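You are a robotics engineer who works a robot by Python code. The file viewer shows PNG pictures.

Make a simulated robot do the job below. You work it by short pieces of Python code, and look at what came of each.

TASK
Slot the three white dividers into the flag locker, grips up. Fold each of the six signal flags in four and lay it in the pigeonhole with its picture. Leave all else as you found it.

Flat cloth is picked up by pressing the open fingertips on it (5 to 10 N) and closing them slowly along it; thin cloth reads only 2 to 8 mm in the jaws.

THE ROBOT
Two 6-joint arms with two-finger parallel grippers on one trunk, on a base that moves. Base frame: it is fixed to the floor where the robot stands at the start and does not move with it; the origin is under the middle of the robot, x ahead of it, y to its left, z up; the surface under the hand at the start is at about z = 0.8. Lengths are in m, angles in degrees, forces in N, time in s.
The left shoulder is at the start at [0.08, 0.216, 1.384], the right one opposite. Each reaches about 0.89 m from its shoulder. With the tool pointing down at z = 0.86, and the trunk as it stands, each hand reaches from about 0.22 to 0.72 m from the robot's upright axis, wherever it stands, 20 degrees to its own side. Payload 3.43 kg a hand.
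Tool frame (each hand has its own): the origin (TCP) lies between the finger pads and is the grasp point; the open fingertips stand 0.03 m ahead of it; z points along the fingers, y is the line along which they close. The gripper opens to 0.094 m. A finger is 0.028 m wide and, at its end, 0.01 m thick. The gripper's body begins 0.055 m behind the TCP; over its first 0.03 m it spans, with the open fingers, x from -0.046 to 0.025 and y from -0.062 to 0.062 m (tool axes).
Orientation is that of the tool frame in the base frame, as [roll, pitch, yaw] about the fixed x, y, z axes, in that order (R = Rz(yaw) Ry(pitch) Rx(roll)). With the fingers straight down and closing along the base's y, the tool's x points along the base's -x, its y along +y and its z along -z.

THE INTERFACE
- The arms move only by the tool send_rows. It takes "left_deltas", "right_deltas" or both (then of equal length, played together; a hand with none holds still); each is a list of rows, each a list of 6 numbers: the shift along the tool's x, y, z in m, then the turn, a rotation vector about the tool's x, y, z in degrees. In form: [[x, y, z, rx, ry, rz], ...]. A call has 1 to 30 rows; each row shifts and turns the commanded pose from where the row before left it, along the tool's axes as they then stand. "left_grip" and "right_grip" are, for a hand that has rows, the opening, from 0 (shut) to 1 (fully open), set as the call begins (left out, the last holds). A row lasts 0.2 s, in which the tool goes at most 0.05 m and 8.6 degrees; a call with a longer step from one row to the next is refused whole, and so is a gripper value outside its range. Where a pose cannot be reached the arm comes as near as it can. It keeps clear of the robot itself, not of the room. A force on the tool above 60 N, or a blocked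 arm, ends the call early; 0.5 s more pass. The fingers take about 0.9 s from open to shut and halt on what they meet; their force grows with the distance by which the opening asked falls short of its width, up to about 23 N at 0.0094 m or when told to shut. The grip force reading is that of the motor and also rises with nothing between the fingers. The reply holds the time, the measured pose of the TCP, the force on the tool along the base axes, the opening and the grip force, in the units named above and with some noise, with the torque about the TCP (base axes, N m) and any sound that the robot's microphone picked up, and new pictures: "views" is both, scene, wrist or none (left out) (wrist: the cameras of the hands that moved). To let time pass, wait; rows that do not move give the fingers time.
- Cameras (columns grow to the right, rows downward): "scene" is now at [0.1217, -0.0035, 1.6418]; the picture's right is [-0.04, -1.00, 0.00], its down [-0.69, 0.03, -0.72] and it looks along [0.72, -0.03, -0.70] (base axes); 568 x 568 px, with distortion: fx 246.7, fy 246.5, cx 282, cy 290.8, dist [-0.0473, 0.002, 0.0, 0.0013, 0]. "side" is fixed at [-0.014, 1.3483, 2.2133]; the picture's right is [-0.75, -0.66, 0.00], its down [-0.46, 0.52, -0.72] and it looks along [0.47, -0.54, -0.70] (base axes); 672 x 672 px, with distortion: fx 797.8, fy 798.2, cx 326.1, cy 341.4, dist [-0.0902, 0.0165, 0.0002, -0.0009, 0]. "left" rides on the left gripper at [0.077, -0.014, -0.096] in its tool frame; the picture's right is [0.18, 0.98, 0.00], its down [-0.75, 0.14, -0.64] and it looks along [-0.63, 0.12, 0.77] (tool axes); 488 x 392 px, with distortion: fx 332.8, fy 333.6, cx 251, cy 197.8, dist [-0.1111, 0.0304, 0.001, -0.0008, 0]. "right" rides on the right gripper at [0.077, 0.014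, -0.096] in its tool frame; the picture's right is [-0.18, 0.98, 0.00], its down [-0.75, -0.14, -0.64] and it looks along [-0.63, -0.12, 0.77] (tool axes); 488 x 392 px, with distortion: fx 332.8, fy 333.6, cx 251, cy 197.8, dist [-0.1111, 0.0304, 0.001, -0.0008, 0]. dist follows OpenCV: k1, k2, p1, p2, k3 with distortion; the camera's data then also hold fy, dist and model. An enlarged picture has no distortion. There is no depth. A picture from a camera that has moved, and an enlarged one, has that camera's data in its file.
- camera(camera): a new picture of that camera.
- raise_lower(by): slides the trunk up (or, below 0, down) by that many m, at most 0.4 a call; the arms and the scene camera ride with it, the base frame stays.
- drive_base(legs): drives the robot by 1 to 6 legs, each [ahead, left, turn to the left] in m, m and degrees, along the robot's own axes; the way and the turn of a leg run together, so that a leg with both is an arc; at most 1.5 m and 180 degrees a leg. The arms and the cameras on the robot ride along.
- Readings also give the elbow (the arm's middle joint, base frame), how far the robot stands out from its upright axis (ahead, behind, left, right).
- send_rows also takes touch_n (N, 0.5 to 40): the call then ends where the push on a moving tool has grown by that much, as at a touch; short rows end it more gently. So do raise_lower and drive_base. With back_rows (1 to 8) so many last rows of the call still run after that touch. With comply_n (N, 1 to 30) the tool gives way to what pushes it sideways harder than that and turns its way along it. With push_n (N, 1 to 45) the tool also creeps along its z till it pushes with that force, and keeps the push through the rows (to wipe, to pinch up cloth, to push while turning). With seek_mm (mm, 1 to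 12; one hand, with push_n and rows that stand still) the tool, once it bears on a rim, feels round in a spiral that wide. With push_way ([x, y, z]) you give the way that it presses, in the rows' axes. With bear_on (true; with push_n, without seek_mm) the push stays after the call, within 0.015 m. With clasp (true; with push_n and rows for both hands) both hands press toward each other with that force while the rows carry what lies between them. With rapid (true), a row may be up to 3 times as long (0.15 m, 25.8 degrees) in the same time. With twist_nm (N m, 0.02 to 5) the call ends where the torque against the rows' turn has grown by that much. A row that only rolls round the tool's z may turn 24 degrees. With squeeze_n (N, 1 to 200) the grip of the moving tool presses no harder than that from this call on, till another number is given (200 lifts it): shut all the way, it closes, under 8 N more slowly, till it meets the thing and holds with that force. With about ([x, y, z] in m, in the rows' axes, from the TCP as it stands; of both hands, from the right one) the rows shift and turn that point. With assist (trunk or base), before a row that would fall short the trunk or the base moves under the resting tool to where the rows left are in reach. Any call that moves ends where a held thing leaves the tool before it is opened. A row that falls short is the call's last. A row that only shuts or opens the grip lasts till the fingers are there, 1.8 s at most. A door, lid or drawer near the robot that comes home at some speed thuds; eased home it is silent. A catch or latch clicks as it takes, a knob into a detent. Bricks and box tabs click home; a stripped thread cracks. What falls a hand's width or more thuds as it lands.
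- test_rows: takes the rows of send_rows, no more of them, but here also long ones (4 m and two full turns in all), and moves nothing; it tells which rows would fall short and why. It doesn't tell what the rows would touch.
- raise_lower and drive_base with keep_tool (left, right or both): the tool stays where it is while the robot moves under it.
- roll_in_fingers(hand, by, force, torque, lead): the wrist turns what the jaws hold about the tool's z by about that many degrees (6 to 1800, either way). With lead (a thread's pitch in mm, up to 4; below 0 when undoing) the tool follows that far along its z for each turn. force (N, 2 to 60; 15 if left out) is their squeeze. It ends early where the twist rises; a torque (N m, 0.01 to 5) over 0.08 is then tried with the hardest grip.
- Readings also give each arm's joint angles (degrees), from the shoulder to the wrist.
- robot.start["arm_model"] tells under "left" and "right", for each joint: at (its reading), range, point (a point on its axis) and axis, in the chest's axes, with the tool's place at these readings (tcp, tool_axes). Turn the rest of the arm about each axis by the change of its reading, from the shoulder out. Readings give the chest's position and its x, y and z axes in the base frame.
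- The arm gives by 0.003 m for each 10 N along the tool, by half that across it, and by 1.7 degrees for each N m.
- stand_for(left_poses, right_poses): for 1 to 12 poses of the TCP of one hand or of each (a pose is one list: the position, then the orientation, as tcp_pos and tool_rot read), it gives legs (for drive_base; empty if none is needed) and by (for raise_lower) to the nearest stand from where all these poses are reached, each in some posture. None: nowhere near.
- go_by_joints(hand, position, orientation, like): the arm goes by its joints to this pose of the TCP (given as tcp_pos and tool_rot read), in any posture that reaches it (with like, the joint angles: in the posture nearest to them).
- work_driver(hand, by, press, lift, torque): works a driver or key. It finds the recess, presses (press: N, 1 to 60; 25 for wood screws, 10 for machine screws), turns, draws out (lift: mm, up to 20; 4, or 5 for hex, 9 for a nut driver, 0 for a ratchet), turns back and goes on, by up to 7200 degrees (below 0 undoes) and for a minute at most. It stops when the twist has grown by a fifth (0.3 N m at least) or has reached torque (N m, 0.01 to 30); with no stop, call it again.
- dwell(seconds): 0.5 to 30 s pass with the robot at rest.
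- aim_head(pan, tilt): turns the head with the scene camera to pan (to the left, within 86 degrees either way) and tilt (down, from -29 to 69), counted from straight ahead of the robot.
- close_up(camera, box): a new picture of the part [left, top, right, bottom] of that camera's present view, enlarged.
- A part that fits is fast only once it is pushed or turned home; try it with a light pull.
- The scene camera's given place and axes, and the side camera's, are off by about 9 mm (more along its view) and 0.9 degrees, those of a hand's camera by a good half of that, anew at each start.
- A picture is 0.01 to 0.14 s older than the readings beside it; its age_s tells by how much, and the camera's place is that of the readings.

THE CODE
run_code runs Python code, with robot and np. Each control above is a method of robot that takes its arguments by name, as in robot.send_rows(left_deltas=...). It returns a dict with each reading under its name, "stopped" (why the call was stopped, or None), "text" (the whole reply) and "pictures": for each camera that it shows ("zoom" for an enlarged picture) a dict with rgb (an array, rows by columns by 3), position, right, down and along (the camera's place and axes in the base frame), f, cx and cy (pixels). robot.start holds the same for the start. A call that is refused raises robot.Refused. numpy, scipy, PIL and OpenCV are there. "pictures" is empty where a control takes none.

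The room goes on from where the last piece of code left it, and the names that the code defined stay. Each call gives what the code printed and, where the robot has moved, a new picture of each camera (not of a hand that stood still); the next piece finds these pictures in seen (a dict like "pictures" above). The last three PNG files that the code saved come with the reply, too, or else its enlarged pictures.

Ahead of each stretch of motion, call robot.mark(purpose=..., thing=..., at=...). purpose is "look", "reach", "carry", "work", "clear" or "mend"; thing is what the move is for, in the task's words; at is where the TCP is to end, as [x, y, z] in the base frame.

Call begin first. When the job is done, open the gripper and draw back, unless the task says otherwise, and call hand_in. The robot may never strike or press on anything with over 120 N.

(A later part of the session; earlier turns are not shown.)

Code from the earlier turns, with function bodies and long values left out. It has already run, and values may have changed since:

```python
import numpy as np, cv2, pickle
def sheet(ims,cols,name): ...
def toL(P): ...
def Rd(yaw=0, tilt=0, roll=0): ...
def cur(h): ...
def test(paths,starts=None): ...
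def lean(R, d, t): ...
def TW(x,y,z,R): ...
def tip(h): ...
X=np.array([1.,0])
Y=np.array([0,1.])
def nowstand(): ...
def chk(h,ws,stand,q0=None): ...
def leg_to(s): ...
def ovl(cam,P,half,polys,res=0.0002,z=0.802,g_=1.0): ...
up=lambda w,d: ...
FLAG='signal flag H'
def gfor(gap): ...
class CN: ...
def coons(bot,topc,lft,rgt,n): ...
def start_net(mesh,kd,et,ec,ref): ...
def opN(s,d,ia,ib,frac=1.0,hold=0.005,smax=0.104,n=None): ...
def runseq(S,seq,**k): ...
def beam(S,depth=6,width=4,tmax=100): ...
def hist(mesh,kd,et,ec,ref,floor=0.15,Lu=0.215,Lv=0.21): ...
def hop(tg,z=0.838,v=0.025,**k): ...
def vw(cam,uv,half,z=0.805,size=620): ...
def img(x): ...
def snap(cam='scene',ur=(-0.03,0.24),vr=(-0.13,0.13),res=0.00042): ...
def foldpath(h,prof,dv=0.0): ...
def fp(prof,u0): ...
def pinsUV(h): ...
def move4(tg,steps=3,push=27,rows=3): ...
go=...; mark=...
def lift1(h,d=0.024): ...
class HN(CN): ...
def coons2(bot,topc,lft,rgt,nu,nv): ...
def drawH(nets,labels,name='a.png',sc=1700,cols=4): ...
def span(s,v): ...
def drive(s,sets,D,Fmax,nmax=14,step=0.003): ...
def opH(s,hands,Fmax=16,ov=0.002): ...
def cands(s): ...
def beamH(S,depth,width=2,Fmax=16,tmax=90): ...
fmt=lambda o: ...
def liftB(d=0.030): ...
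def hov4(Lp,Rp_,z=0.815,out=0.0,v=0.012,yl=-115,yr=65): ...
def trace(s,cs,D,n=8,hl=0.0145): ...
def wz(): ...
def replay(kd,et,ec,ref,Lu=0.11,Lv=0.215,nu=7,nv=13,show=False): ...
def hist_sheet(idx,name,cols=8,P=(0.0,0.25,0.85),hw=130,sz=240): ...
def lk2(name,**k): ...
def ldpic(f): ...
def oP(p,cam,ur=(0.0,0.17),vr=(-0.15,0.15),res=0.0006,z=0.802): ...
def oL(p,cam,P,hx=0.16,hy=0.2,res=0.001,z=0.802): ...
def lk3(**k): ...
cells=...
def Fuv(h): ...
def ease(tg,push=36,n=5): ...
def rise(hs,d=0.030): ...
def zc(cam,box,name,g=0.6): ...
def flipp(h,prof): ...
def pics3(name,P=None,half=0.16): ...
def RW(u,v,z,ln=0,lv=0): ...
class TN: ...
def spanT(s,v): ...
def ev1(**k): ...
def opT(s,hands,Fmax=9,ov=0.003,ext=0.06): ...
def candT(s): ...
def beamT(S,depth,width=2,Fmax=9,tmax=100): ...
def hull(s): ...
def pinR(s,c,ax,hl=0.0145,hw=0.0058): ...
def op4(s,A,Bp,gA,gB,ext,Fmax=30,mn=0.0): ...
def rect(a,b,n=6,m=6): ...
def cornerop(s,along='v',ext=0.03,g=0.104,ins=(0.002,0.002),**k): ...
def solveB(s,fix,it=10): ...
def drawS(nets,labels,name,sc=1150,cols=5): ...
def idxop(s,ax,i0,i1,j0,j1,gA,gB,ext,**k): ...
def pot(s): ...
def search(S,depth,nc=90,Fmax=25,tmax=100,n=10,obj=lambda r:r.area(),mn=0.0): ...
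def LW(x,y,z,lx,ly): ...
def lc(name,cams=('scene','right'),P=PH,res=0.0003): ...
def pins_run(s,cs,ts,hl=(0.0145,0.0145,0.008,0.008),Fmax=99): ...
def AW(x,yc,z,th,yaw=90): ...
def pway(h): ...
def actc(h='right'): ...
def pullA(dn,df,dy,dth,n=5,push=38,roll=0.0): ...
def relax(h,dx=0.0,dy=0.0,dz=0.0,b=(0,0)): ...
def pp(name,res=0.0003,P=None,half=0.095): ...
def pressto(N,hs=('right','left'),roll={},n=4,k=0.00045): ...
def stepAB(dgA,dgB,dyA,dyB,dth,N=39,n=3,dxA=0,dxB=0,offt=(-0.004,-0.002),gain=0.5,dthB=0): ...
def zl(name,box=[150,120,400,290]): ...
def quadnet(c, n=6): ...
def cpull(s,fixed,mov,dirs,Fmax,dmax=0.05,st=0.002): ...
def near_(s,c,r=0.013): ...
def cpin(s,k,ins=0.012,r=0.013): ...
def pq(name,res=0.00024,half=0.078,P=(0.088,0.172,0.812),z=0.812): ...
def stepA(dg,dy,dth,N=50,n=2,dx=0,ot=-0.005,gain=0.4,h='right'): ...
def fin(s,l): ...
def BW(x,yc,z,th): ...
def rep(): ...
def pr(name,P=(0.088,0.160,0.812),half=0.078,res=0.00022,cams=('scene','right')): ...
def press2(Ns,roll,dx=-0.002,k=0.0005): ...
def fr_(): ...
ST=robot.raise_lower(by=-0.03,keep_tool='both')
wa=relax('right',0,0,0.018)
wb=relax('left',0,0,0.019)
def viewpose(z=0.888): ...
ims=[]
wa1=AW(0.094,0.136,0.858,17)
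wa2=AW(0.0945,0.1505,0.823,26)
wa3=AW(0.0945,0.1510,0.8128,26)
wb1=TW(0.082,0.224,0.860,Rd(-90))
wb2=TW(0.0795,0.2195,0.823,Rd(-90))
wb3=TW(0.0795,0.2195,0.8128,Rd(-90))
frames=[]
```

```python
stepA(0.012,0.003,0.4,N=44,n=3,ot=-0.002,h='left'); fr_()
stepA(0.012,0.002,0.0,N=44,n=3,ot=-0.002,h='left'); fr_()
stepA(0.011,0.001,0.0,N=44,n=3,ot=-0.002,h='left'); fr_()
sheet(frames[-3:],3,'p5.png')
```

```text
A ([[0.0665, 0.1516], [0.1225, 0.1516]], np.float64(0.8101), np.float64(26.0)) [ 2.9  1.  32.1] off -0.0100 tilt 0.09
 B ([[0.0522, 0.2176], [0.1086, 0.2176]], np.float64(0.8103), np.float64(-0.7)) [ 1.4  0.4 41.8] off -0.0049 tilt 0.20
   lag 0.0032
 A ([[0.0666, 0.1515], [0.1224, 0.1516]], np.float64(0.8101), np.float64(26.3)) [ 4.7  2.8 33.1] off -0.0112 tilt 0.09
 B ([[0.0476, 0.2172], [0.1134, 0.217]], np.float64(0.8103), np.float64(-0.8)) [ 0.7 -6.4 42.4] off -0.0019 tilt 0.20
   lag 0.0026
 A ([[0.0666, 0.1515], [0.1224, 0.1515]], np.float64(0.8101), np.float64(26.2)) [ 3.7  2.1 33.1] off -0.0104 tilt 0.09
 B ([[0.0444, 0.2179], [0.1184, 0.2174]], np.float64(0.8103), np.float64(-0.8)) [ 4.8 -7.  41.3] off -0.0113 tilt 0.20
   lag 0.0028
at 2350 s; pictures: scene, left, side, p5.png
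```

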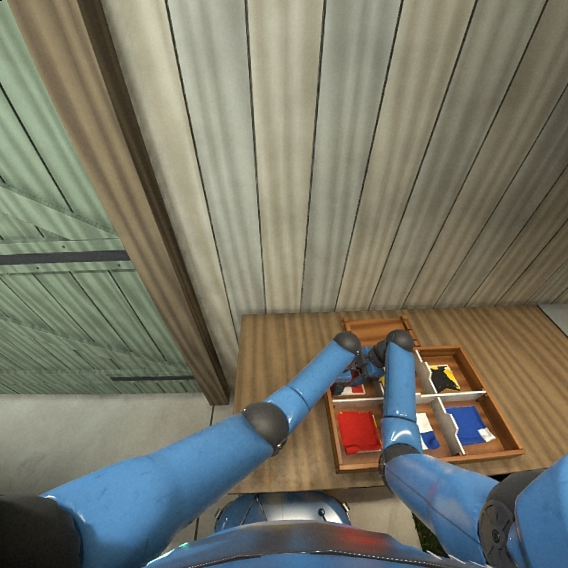

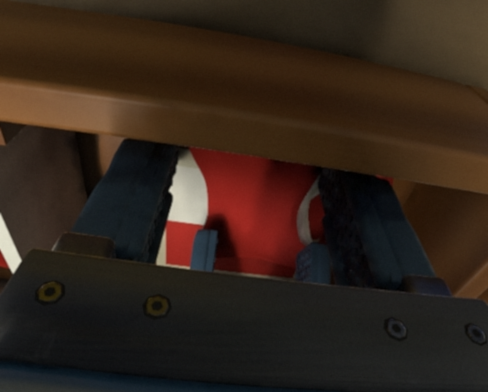

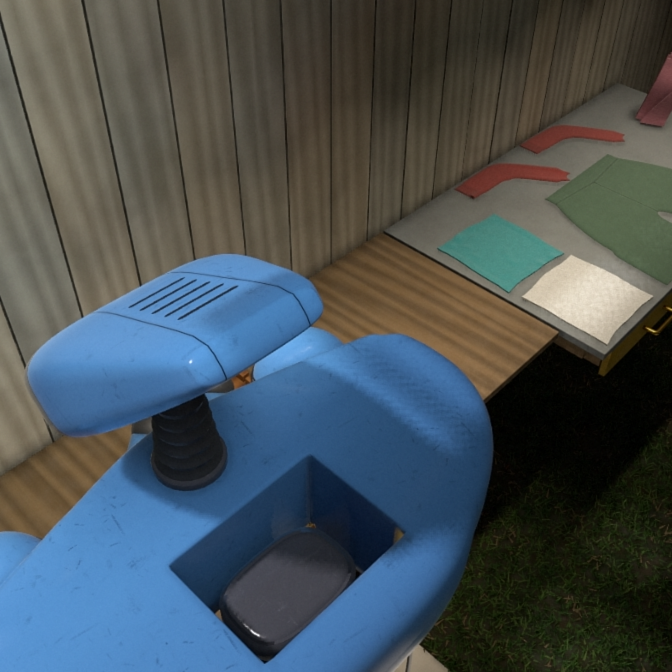

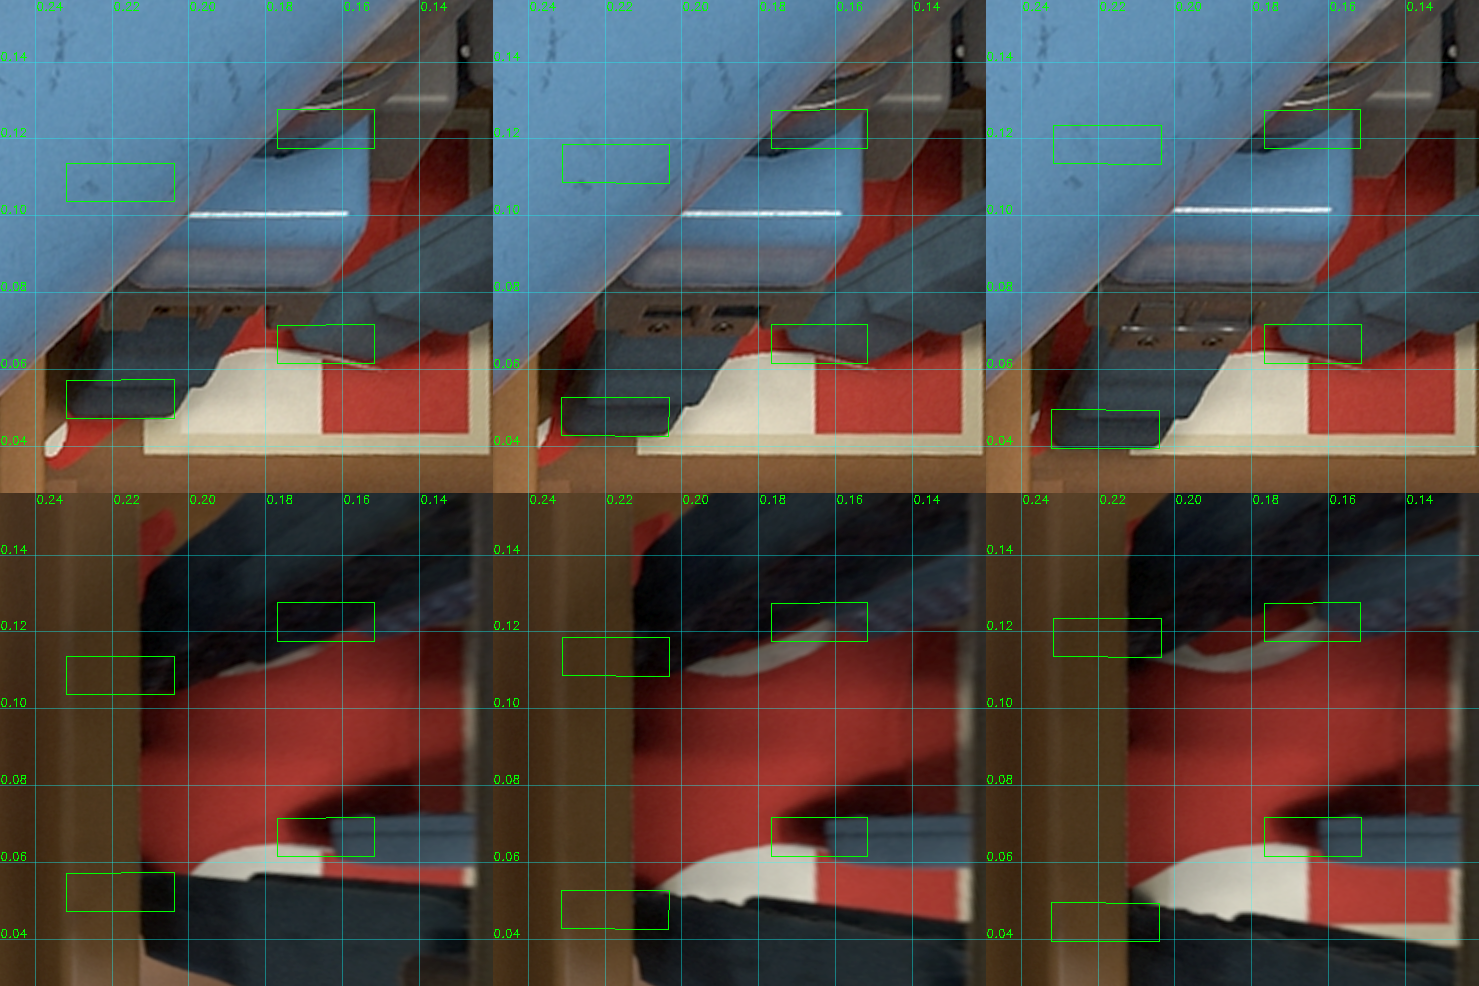

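```python
wb=relax('left',0,0.0,0.004); wa=relax('right',0,0,0.002)
mark('clear',FLAG,toL(wb[0])+[0,0,0.07])
go({'right':[wa],'left':[wb]},n=4,pad=1,quiet=True,left_grip=gfor(ST['left_finger_gap']-0.003)); rep()
wa=relax('right',0,0,0.018); wb=relax('left',0,0,0.021)
go({'right':[wa],'left':[wb]},n=11,pad=0,quiet=True); rep()
viewpose()
pq('p4.png')
```

```text
A ([[0.0668, 0.1517], [0.1226, 0.1517]], np.float64(0.8102), np.float64(26.1)) [ 0.9  0.1 27.7] off -0.0082 tilt -0.00
 B ([[0.0461, 0.2178], [0.1177, 0.2179]], np.float64(0.8102), np.float64(-0.2)) [-3.3 -0.6 34.5] off 0.0054 tilt 0.20
stopped in row 8 (left hand): the held thing left the tool; the commanded pose is now the measured one A ([[0.0687, 0.1532], [0.1247, 0.1532]], np.float64(0.8114), np.float64(26.2)) [1.7 1.2 0.9] off -0.2340 tilt -0.99
stopped in row 8 (left hand): the held thing left the tool; the commanded pose is now the measured one B ([[0.0468, 0.22], [0.1176, 0.22]], np.float64(0.8108), np.float64(-0.1)) [-0.1  0.6 -2.6] off 0.0037 tilt 0.20
every row is in reach
None
at 2358 s; pictures: scene, right, left, side, p4.png
```

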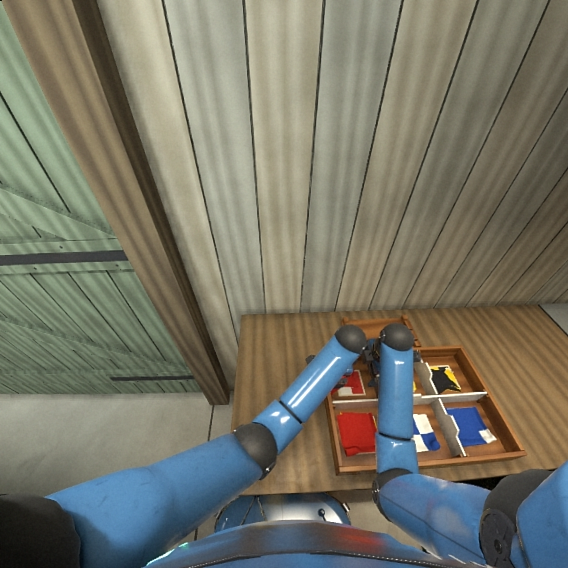

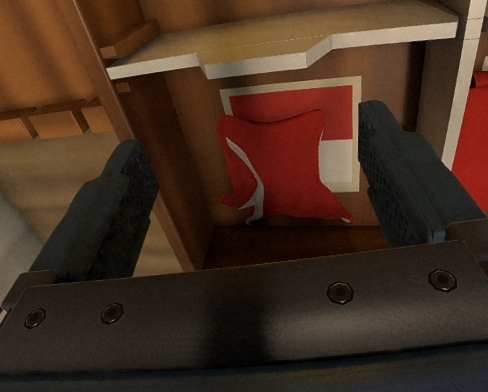

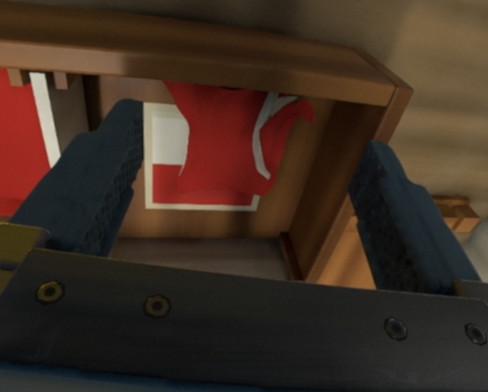

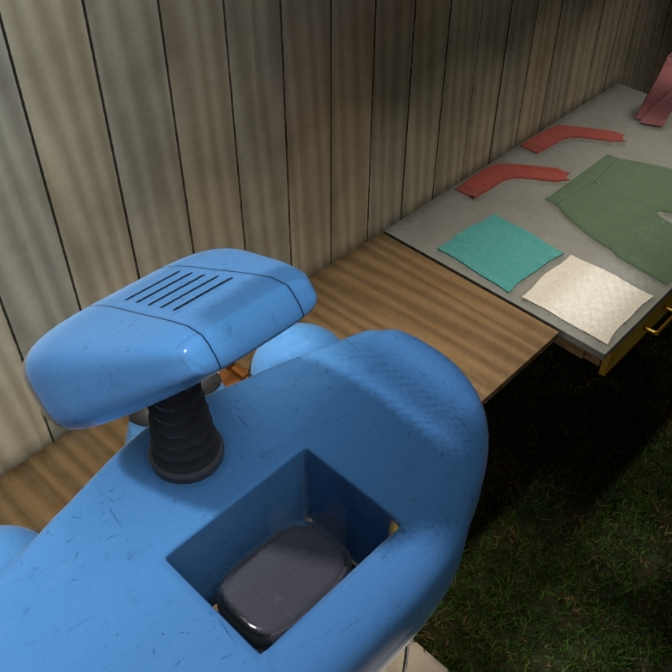

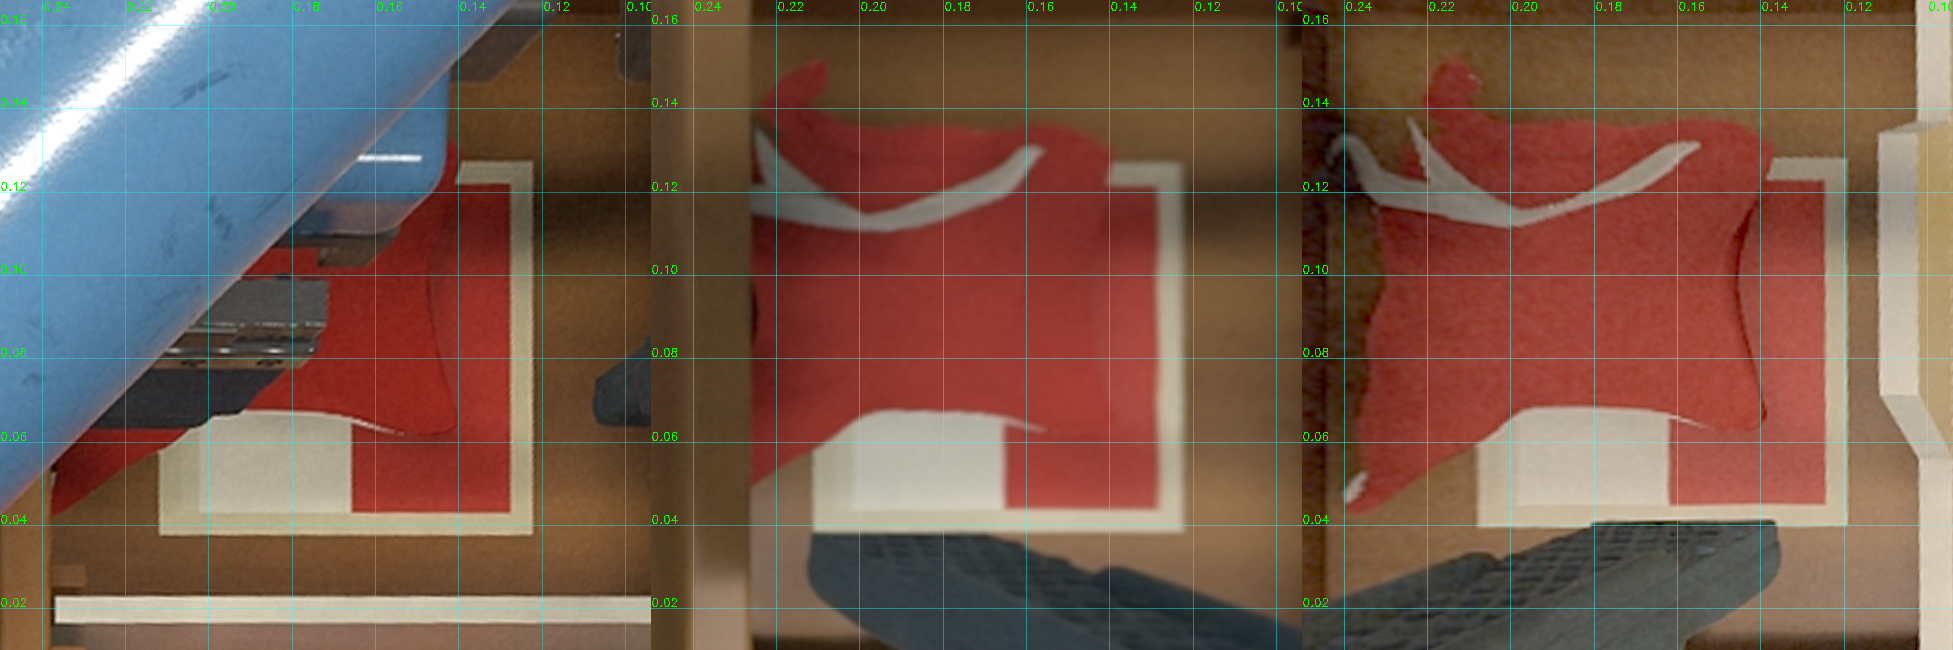

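```python
wb1=BW(0.086,0.228,0.858,12); wb2=BW(0.0865,0.2235,0.823,17); wb3=BW(0.0865,0.2235,0.8128,17)
wa1=TW(0.094,0.126,0.860,Rd(90)); wa2=TW(0.0955,0.1350,0.823,Rd(90)); wa3=TW(0.0955,0.1350,0.8128,Rd(90))
test({'right':[wa1,wa2,wa3],'left':[wb1,wb2,wb3]})
mark('reach',FLAG,toL(wa3[0]))
go({'right':[wa1,wa2],'left':[wb1,wb2]},v=0.015,pad=1,quiet=True,left_grip=gfor(0.044),right_grip=gfor(0.0515)); rep()
pr('p4.png')
```

```text
every row is in reach
 A ([[0.065, 0.1347], [0.1266, 0.1347]], np.float64(0.8228), np.float64(0.1)) [ 1.5 -2.8  0.7] off 0.0233 tilt 0.10
 B ([[0.0597, 0.224], [0.1141, 0.2241]], np.float64(0.8228), np.float64(16.8)) [-0.5 -0.3 -0.6] off -0.0320 tilt 0.57
at 2361 s; pictures: scene, right, left, side, p4.png
```

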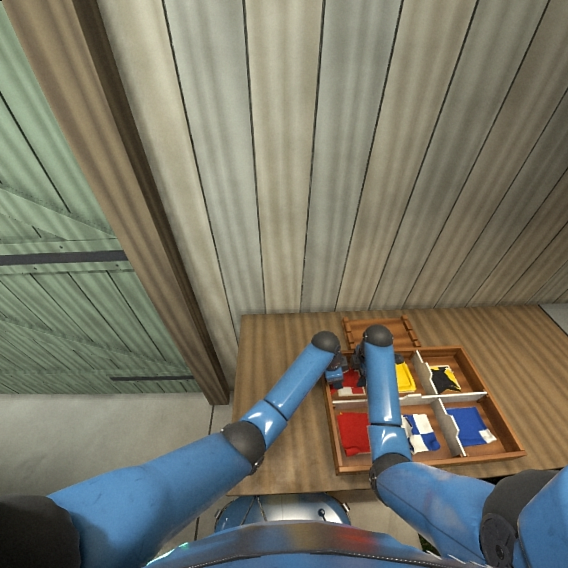

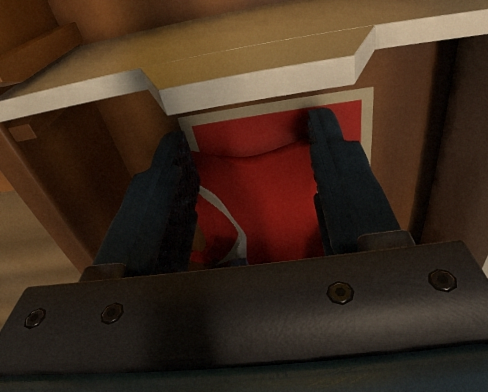

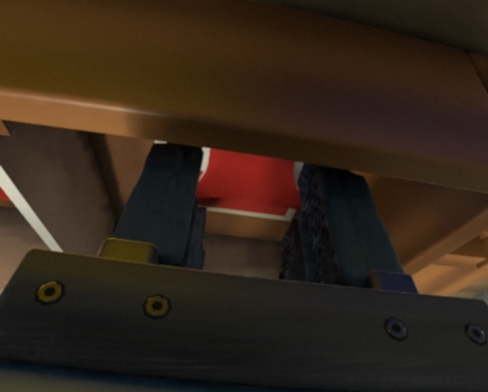

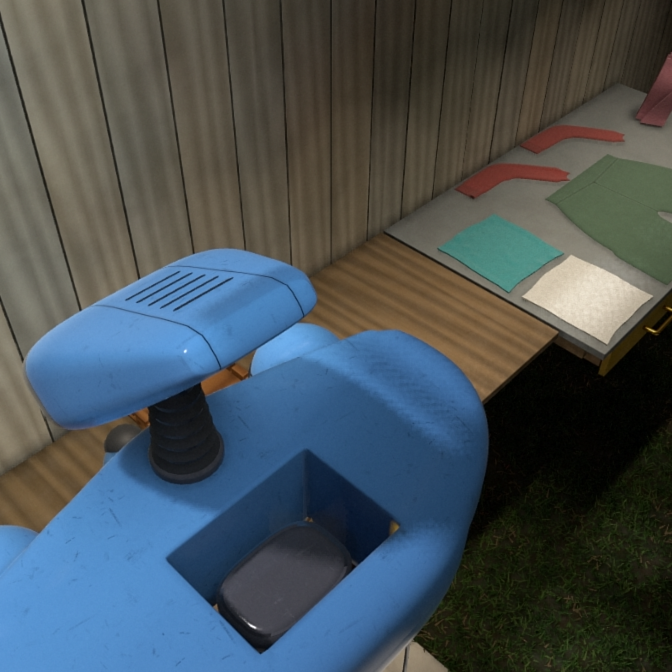

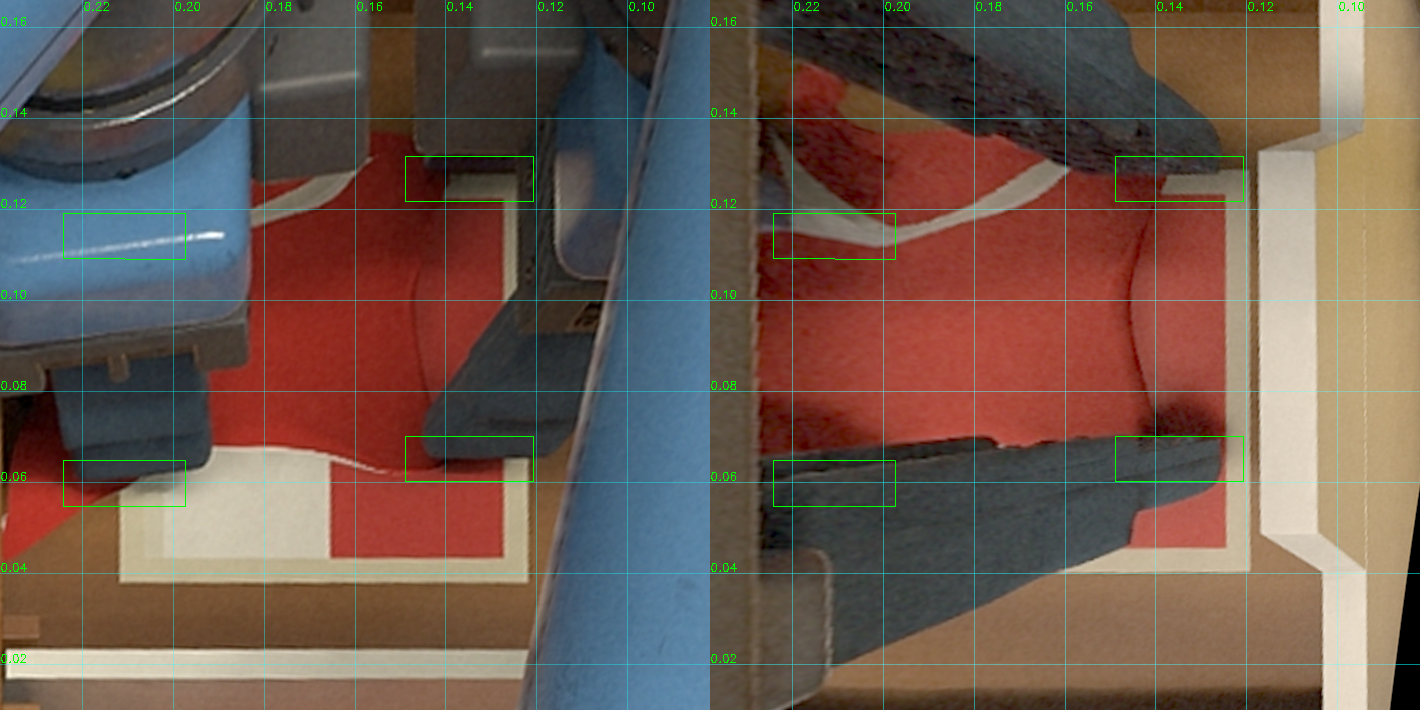

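```python
wa3=TW(0.0963,0.1378,0.8128,Rd(90)); wb3=BW(0.0862,0.2235,0.8128,17.5)
mark('work',FLAG,toL(wa3[0]))
go({'right':[wa3],'left':[wb3]},n=4,pad=1,quiet=True)
pressto(24,roll={'right':-0.6,'left':-0.6},k=0.00055)
press2({'right':44,'left':31},{'right':-0.45,'left':-0.4},dx=-0.0015,k=0.00048)
def fr_(): frames.append(np.vstack(pr(None,P=(0.092,0.150,0.812),half=0.062,res=0.00026)))
frames=[]; fr_()
stepA(0.011,-0.009,-1.3,N=44,n=3,ot=-0.004); fr_()
sheet(frames[-2:],2,'p5.png')
```

```text
A ([[0.0653, 0.1376], [0.1269, 0.1376]], np.float64(0.8104), np.float64(-0.4)) [ 0.  -3.8 19.9] off -0.0189 tilt 0.10
 B ([[0.0592, 0.2232], [0.1134, 0.2233]], np.float64(0.8101), np.float64(18.0)) [-2.   2.8 16. ] off 0.0188 tilt 0.00
 A ([[0.0652, 0.1375], [0.1268, 0.1375]], np.float64(0.8103), np.float64(-0.1)) [ 1.3 -3.6 41.6] off -0.0097 tilt 0.10
 B ([[0.0591, 0.2234], [0.1133, 0.2234]], np.float64(0.81), np.float64(18.2)) [ 1.6  1.6 24.8] off 0.0098 tilt 0.09
 A ([[0.0623, 0.1353], [0.1319, 0.1356]], np.float64(0.8102), np.float64(-0.2)) [ 1.2 12.9 41.8] off -0.0075 tilt 0.10
 B ([[0.0591, 0.2234], [0.1133, 0.2233]], np.float64(0.81), np.float64(18.6)) [ 1.7 -2.1 22.4] off 0.0114 tilt 0.09
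   lag 0.003
at 2366 s; pictures: scene, right, left, side, p5.png
```

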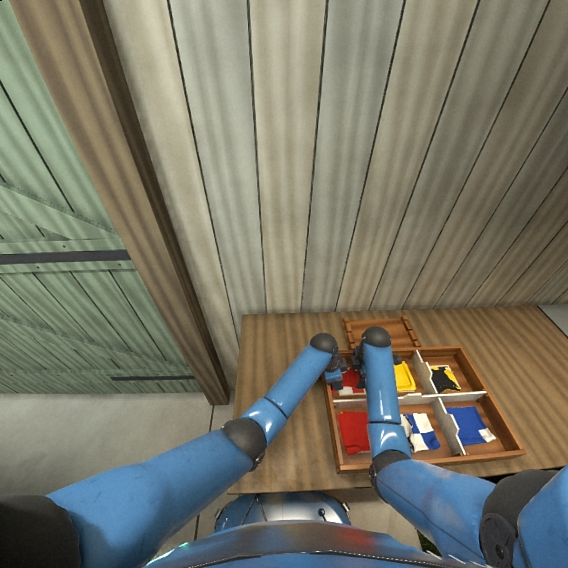

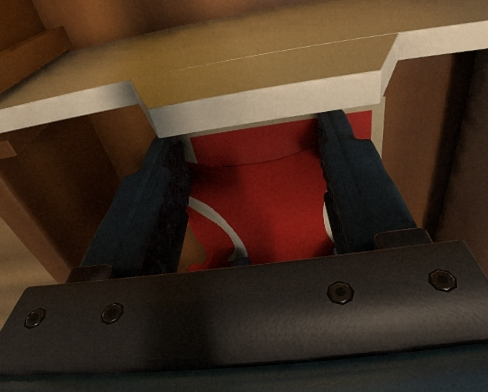

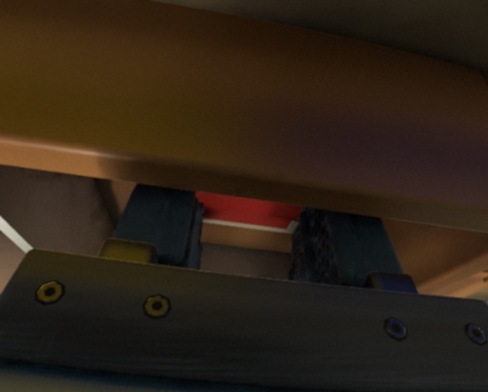

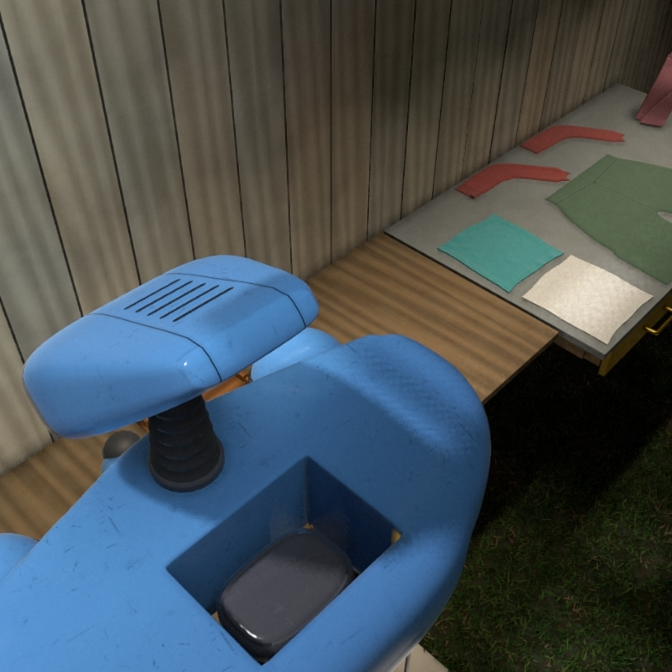

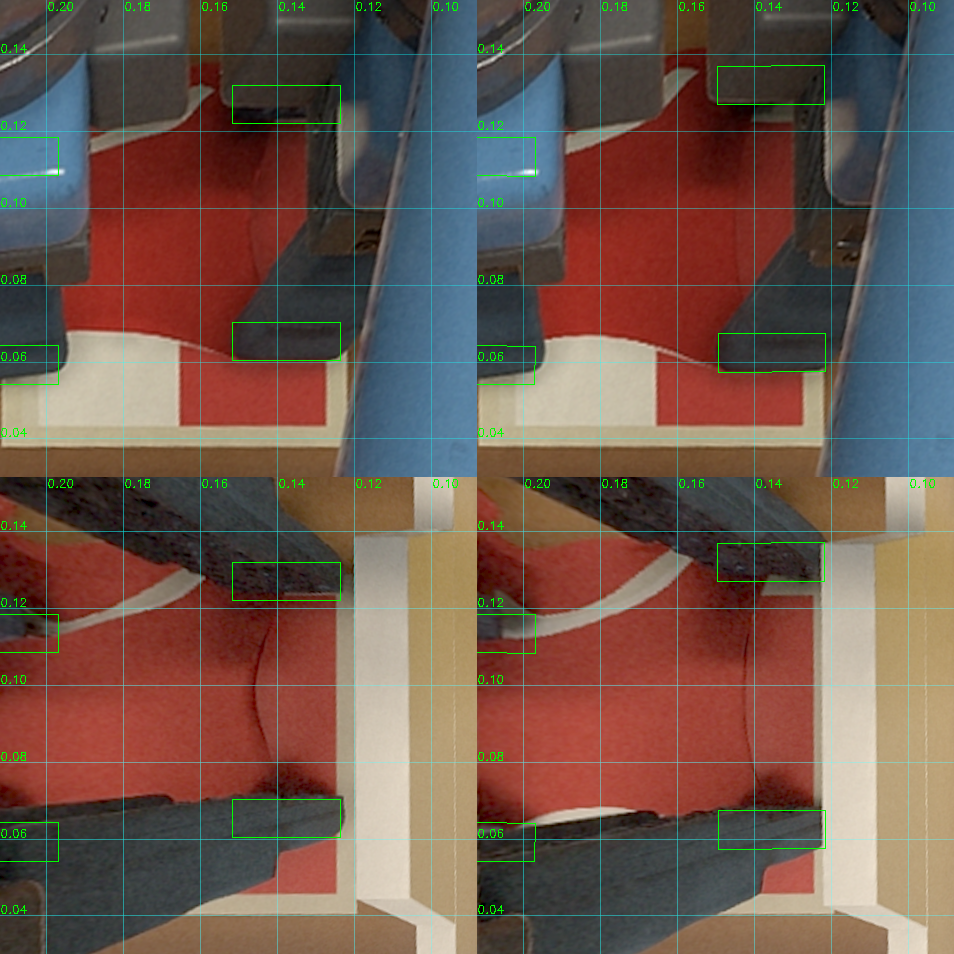

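```python
press2({'left':30},{'left':0.15},dx=0.0,k=0.0004)
stepA(0.0,-0.009,-0.5,N=45,n=6,ot=-0.007); fr_()
stepA(0.010,-0.001,0,N=45,n=2,ot=-0.007); fr_()
sheet(frames[-3:],3,'p5.png')
```

```text
A ([[0.0622, 0.1352], [0.1318, 0.1353]], np.float64(0.8103), np.float64(-0.2)) [ 2.8 12.4 40.4] off -0.0100 tilt 0.10
 B ([[0.0592, 0.2232], [0.1134, 0.2232]], np.float64(0.81), np.float64(18.4)) [ 0.4  1.4 28.7] off 0.0075 tilt 0.09
 A ([[0.0618, 0.1295], [0.1314, 0.1297]], np.float64(0.8102), np.float64(0.0)) [-0.2 21.6 44.4] off -0.0053 tilt 0.10
 B ([[0.059, 0.2226], [0.113, 0.2224]], np.float64(0.81), np.float64(18.7)) [ 1.4 -2.1 26.2] off 0.0065 tilt 0.09
 A ([[0.0596, 0.1241], [0.137, 0.1243]], np.float64(0.8101), np.float64(-0.8)) [ 3.9  9.7 45.9] off -0.0121 tilt -0.00
 B ([[0.0595, 0.222], [0.1135, 0.2217]], np.float64(0.81), np.float64(18.5)) [ 2.2 -2.8 29.1] off 0.0016 tilt 0.09
   lag 0.0022
at 2371 s; pictures: scene, right, side, p5.png
```

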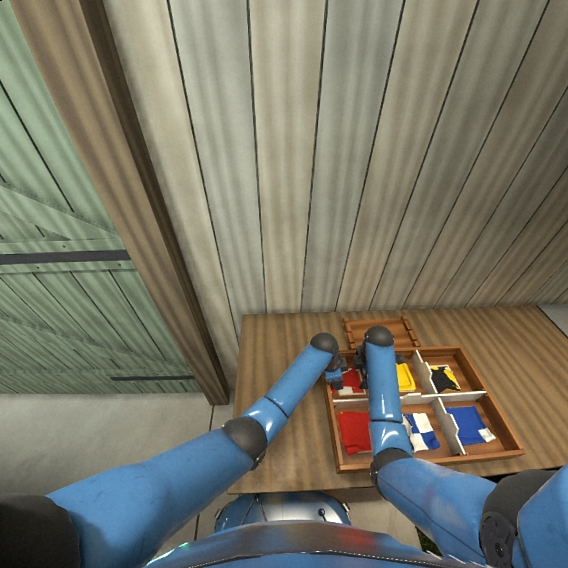

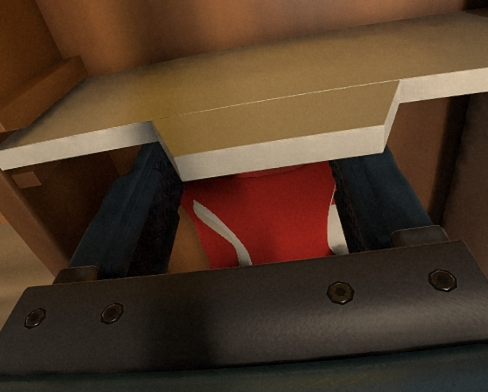

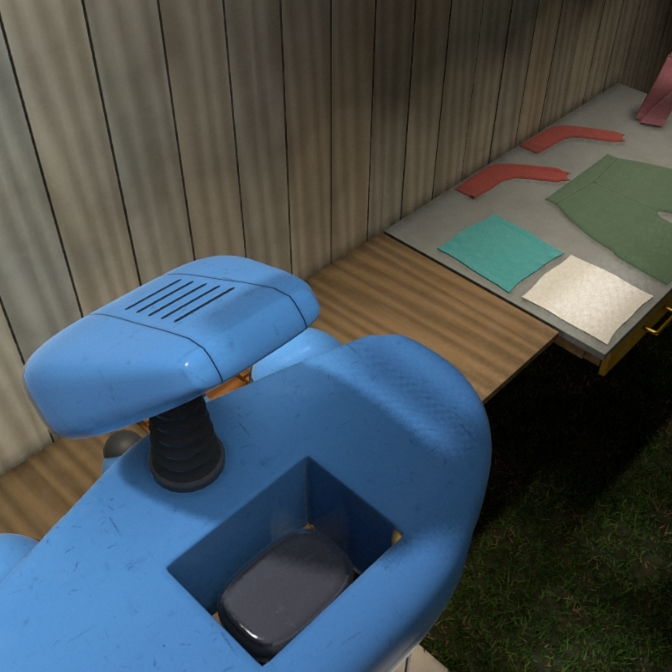

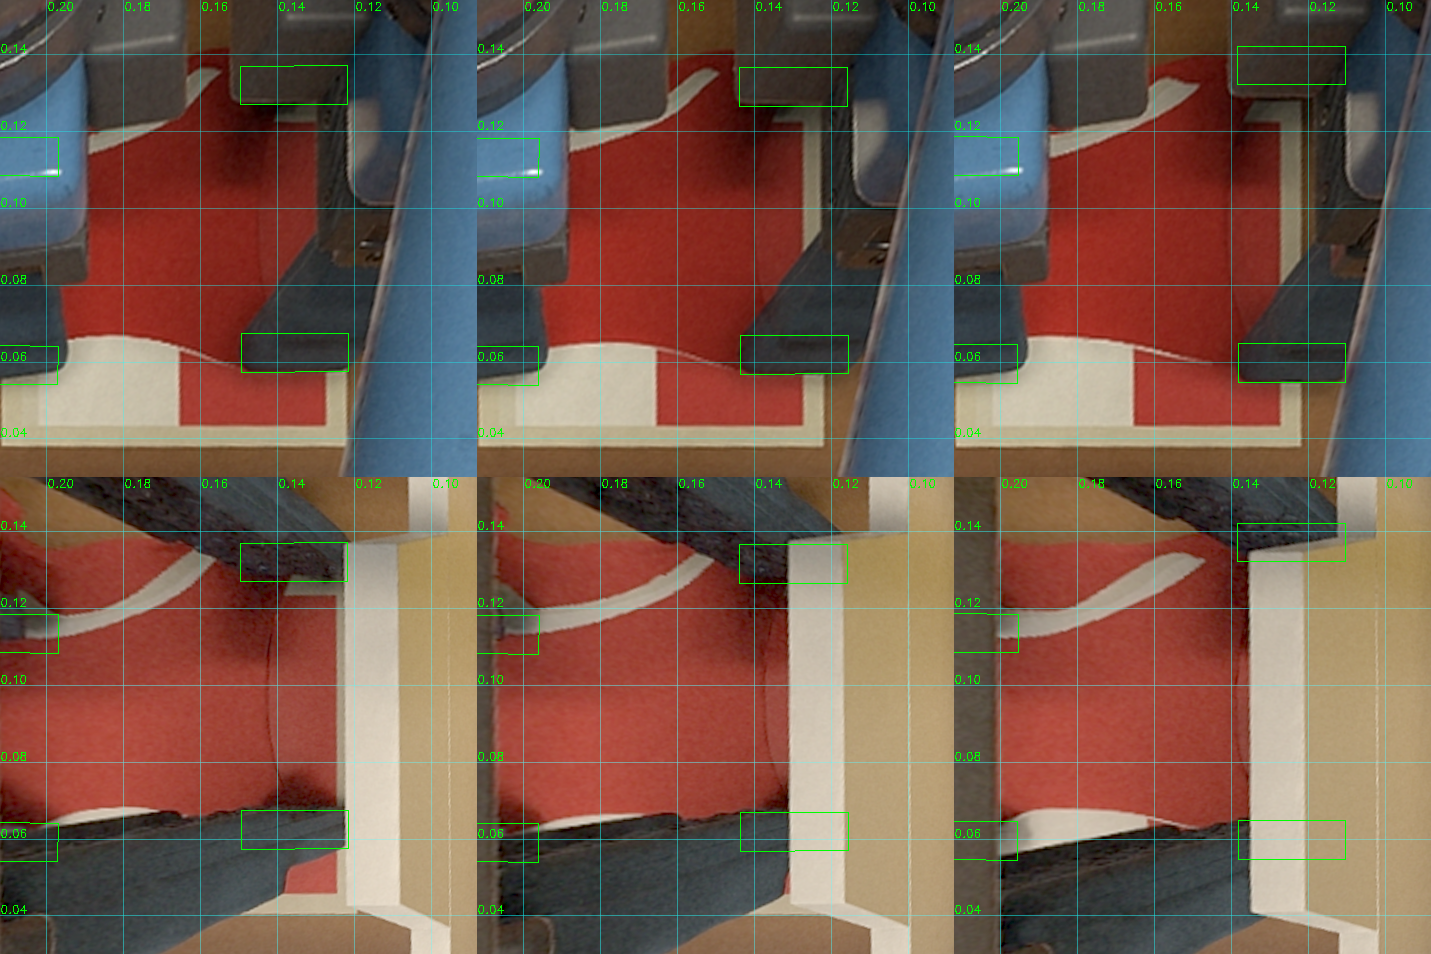

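```python
wa=relax('right',0,0.001,0.005); wa=(wa[0],lean(wa[1],Y,1.5)); wb=relax('left',0,0,0.001)
mark('clear',FLAG,toL(wa[0])+[0,0,0.07])
go({'right':[wa],'left':[wb]},n=5,pad=1,quiet=True); rep()
wa=relax('right',0,0,0.021); wb=relax('left',0,0,0.014)
go({'right':[wa],'left':[wb]},n=12,pad=0,quiet=True); rep()
ta=tip('right'); tb=tip('left')
go({'right':[up(cur('right'),0.012)],'left':[up(cur('left'),0.012)]},n=4,pad=0,quiet=True)
wa1=TW(ta[0]-0.003,0.122,0.862,lean(Rd(90),X,4)); wb1=TW(tb[0],0.222,0.862,lean(lean(Rd(-90),-Y,8),X,3))
wb2=TW(0.092,0.232,0.888,lean(Rd(-90),X,10)); wa2=TW(0.092,0.118,0.888,lean(Rd(90),X,10))
go({'right':[wa1,wa2],'left':[wb1,wb2]},v=0.016,pad=1,quiet=True,left_grip=1.0,right_grip=1.0); print(ST['stopped'])
pq('p4.png')
```

```text
A ([[0.0594, 0.1246], [0.137, 0.1247]], np.float64(0.81), np.float64(-0.1)) [ 1.3 -4.3 34.3] off -0.0083 tilt -0.10
 B ([[0.0595, 0.2218], [0.1135, 0.2215]], np.float64(0.81), np.float64(18.1)) [-0.4  0.6 28. ] off 0.0028 tilt -0.00
 A ([[0.0592, 0.1221], [0.1388, 0.1222]], np.float64(0.8127), np.float64(-0.4)) [ 0.9  0.2 -0.3] off -0.1136 tilt -1.00
 B ([[0.0596, 0.2219], [0.1136, 0.2217]], np.float64(0.8104), np.float64(17.8)) [-0.7 -1.3  7.7] off 0.0255 tilt -0.57
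None
at 2380 s; pictures: scene, right, left, side, p4.png
```

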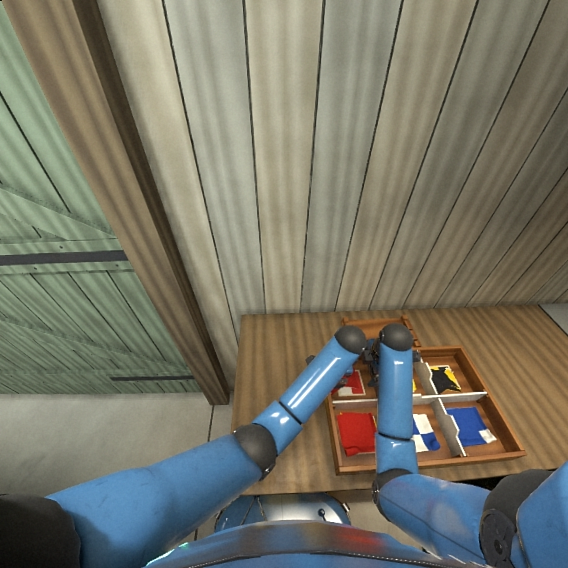

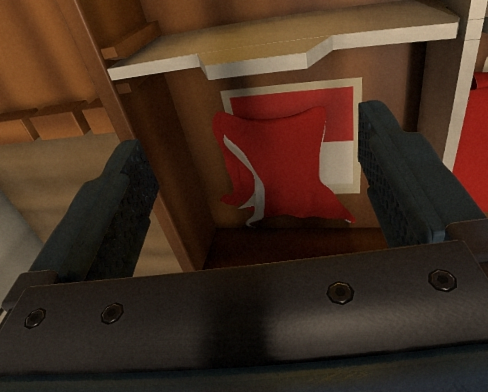

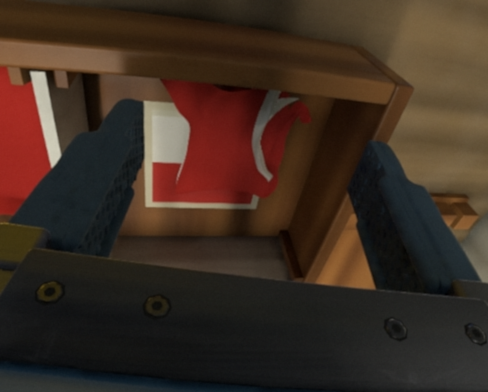

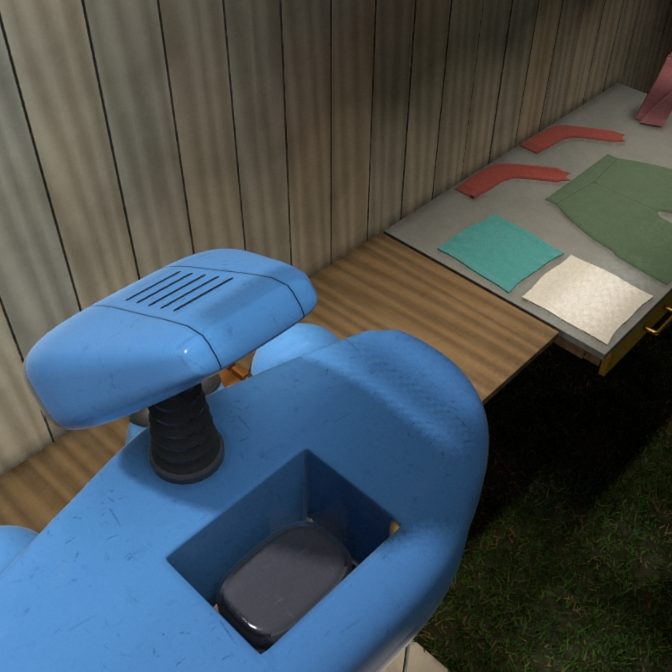

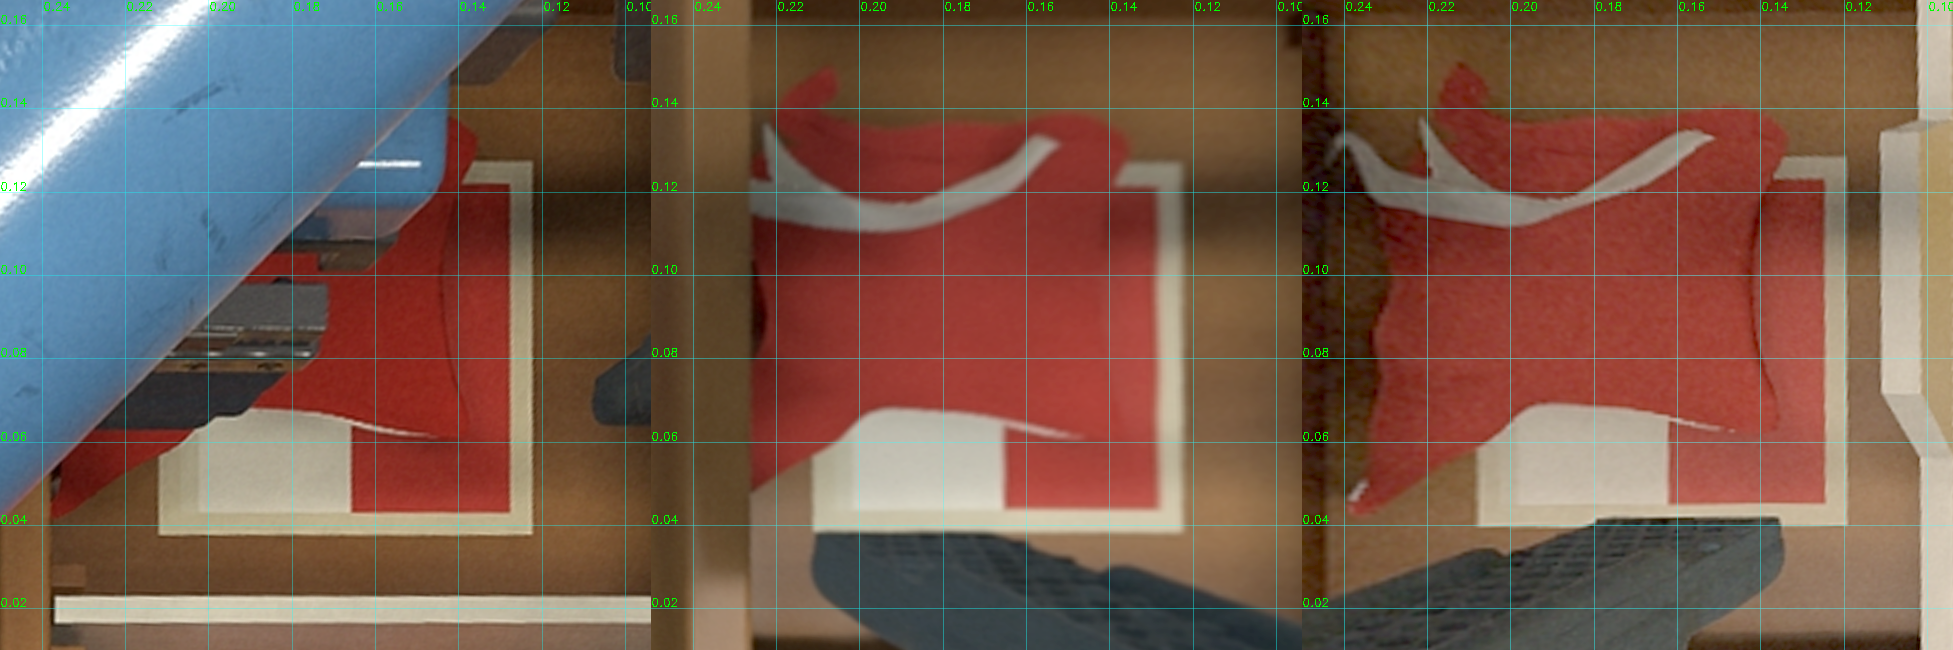

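```python
print(nowstand())
```

```text
(np.float64(-0.3915910262821808), np.float64(0.4090920583293979), np.float64(0.11575751994506156), np.float64(1.3665999999999998))
at 2380 s; pictures: none, as the robot has not moved
```

```python
for S in [(-0.391,-0.12,0,1.366),(-0.41,-0.12,0,1.40)]:
    print(S)
    chk('right',[TW(0.085,-0.232,0.89,lean(Rd(90),X,10)),TW(0.07,-0.20,0.79,Rd(90)),TW(0.07,-0.225,0.79,Rd(90)),AW(0.07,-0.20,0.79,25)],S)
    chk('left',[TW(0.085,-0.118,0.89,lean(Rd(-90),X,10)),BW(0.07,-0.13,0.79,25),TW(0.07,-0.12,0.79,Rd(-90))],S)
```

```text
(-0.391, -0.12, 0, 1.366)
right [ 0.08  -0.232  0.92 ] J [ -16.    5.  112.   -3. -108.  -75.] err 0.000 0.0 elbow [-0.24 -0.32  1.01]
right [ 0.07 -0.2   0.82] J [-20.   8.  91.   0. -99. -70.] err 0.000 0.0 elbow [-0.23 -0.31  1.01]
right [ 0.07  -0.225  0.82 ] J [-16.   6.  93.   0. -99. -74.] err 0.000 0.0 elbow [-0.24 -0.31  1.01]
right [ 0.07  -0.2    0.823] J [ -7.   4.  92.  25. -93. -80.] err 0.000 0.0 elbow [-0.25 -0.33  1.01]
left [ 0.08  -0.118  0.92 ] J [ -31.   12.  103.   -5. -107.  -61.] err 0.000 0.0 elbow [-0.22  0.04  1.02]
left [ 0.07  -0.13   0.823] J [-20.   8.  88.  23. -87. -69.] err 0.000 0.0 elbow [-0.23  0.07  1.01]
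left [ 0.07 -0.12  0.82] J [-29.  13.  84.   0. -97. -61.] err 0.000 0.0 elbow [-0.21  0.04  1.02]
(-0.41, -0.12, 0, 1.4)
right [ 0.08  -0.232  0.92 ] J [ -15.    7.  104.   -3. -101.  -75.] err 0.000 0.0 elbow [-0.25 -0.31  1.04]
right [ 0.07 -0.2   0.82] J [-19.  11.  81.   0. -92. -71.] err 0.000 0.0 elbow [-0.23 -0.3   1.05]
right [ 0.07  -0.225  0.82 ] J [-15.  10.  83.   0. -92. -75.] err 0.000 0.0 elbow [-0.24 -0.31  1.05]
right [ 0.07  -0.2    0.823] J [ -7.   8.  82.  25. -87. -84.] err 0.000 0.0 elbow [-0.25 -0.33  1.05]
left [ 0.08  -0.118  0.92 ] J [ -30.   13.   95.   -5. -100.  -62.] err 0.000 0.0 elbow [-0.23  0.04  1.06]
left [ 0.07  -0.13   0.823] J [-19.  11.  78.  24. -81. -73.] err 0.000 0.0 elbow [-0.23  0.06  1.05]
left [ 0.07 -0.12  0.82] J [-28.  16.  74.   0. -90. -62.] err 0.000 0.0 elbow [-0.21  0.03  1.06]
at 2380 s; pictures: none, as the robot has not moved
```

```python
Ra=lean(Rd(90),X,11); Rb=lean(Rd(-90),X,11)
wa=TW(0.080,0.108,0.915,Ra); wb=TW(0.080,0.222,0.915,Rb)
mark('reach','signal flag L (yellow and black)',toL(wa[0])+[0,-0.335,0])
go({'right':[wa],'left':[wb]},n=3,pad=0,quiet=True); print(ST['stopped'])
ST=robot.drive_base(legs=[leg_to((-0.395,0.215,0))],keep_tool='both'); print(ST['stopped'],np.round(nowstand(),3),tip('right').round(3),tip('left').round(3))
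if not ST['stopped']:
    ST=robot.drive_base(legs=[leg_to((-0.395,-0.12,0))]); print(ST['stopped'],np.round(nowstand(),3),tip('right').round(3),tip('left').round(3))
print(FLAG)
PL=np.array([0.0845,-0.1675,0.812])
pq('p4.png',P=(0.08,-0.165,0.812))
```

```text
None
None [-0.394  0.217 -0.084  1.367] [0.08  0.11  0.914] [0.081 0.224 0.915]
None [-0.395 -0.12  -0.184  1.367] [ 0.08  -0.228  0.914] [ 0.081 -0.114  0.915]
signal flag H
at 2388 s; pictures: scene, right, left, side, p4.png
```

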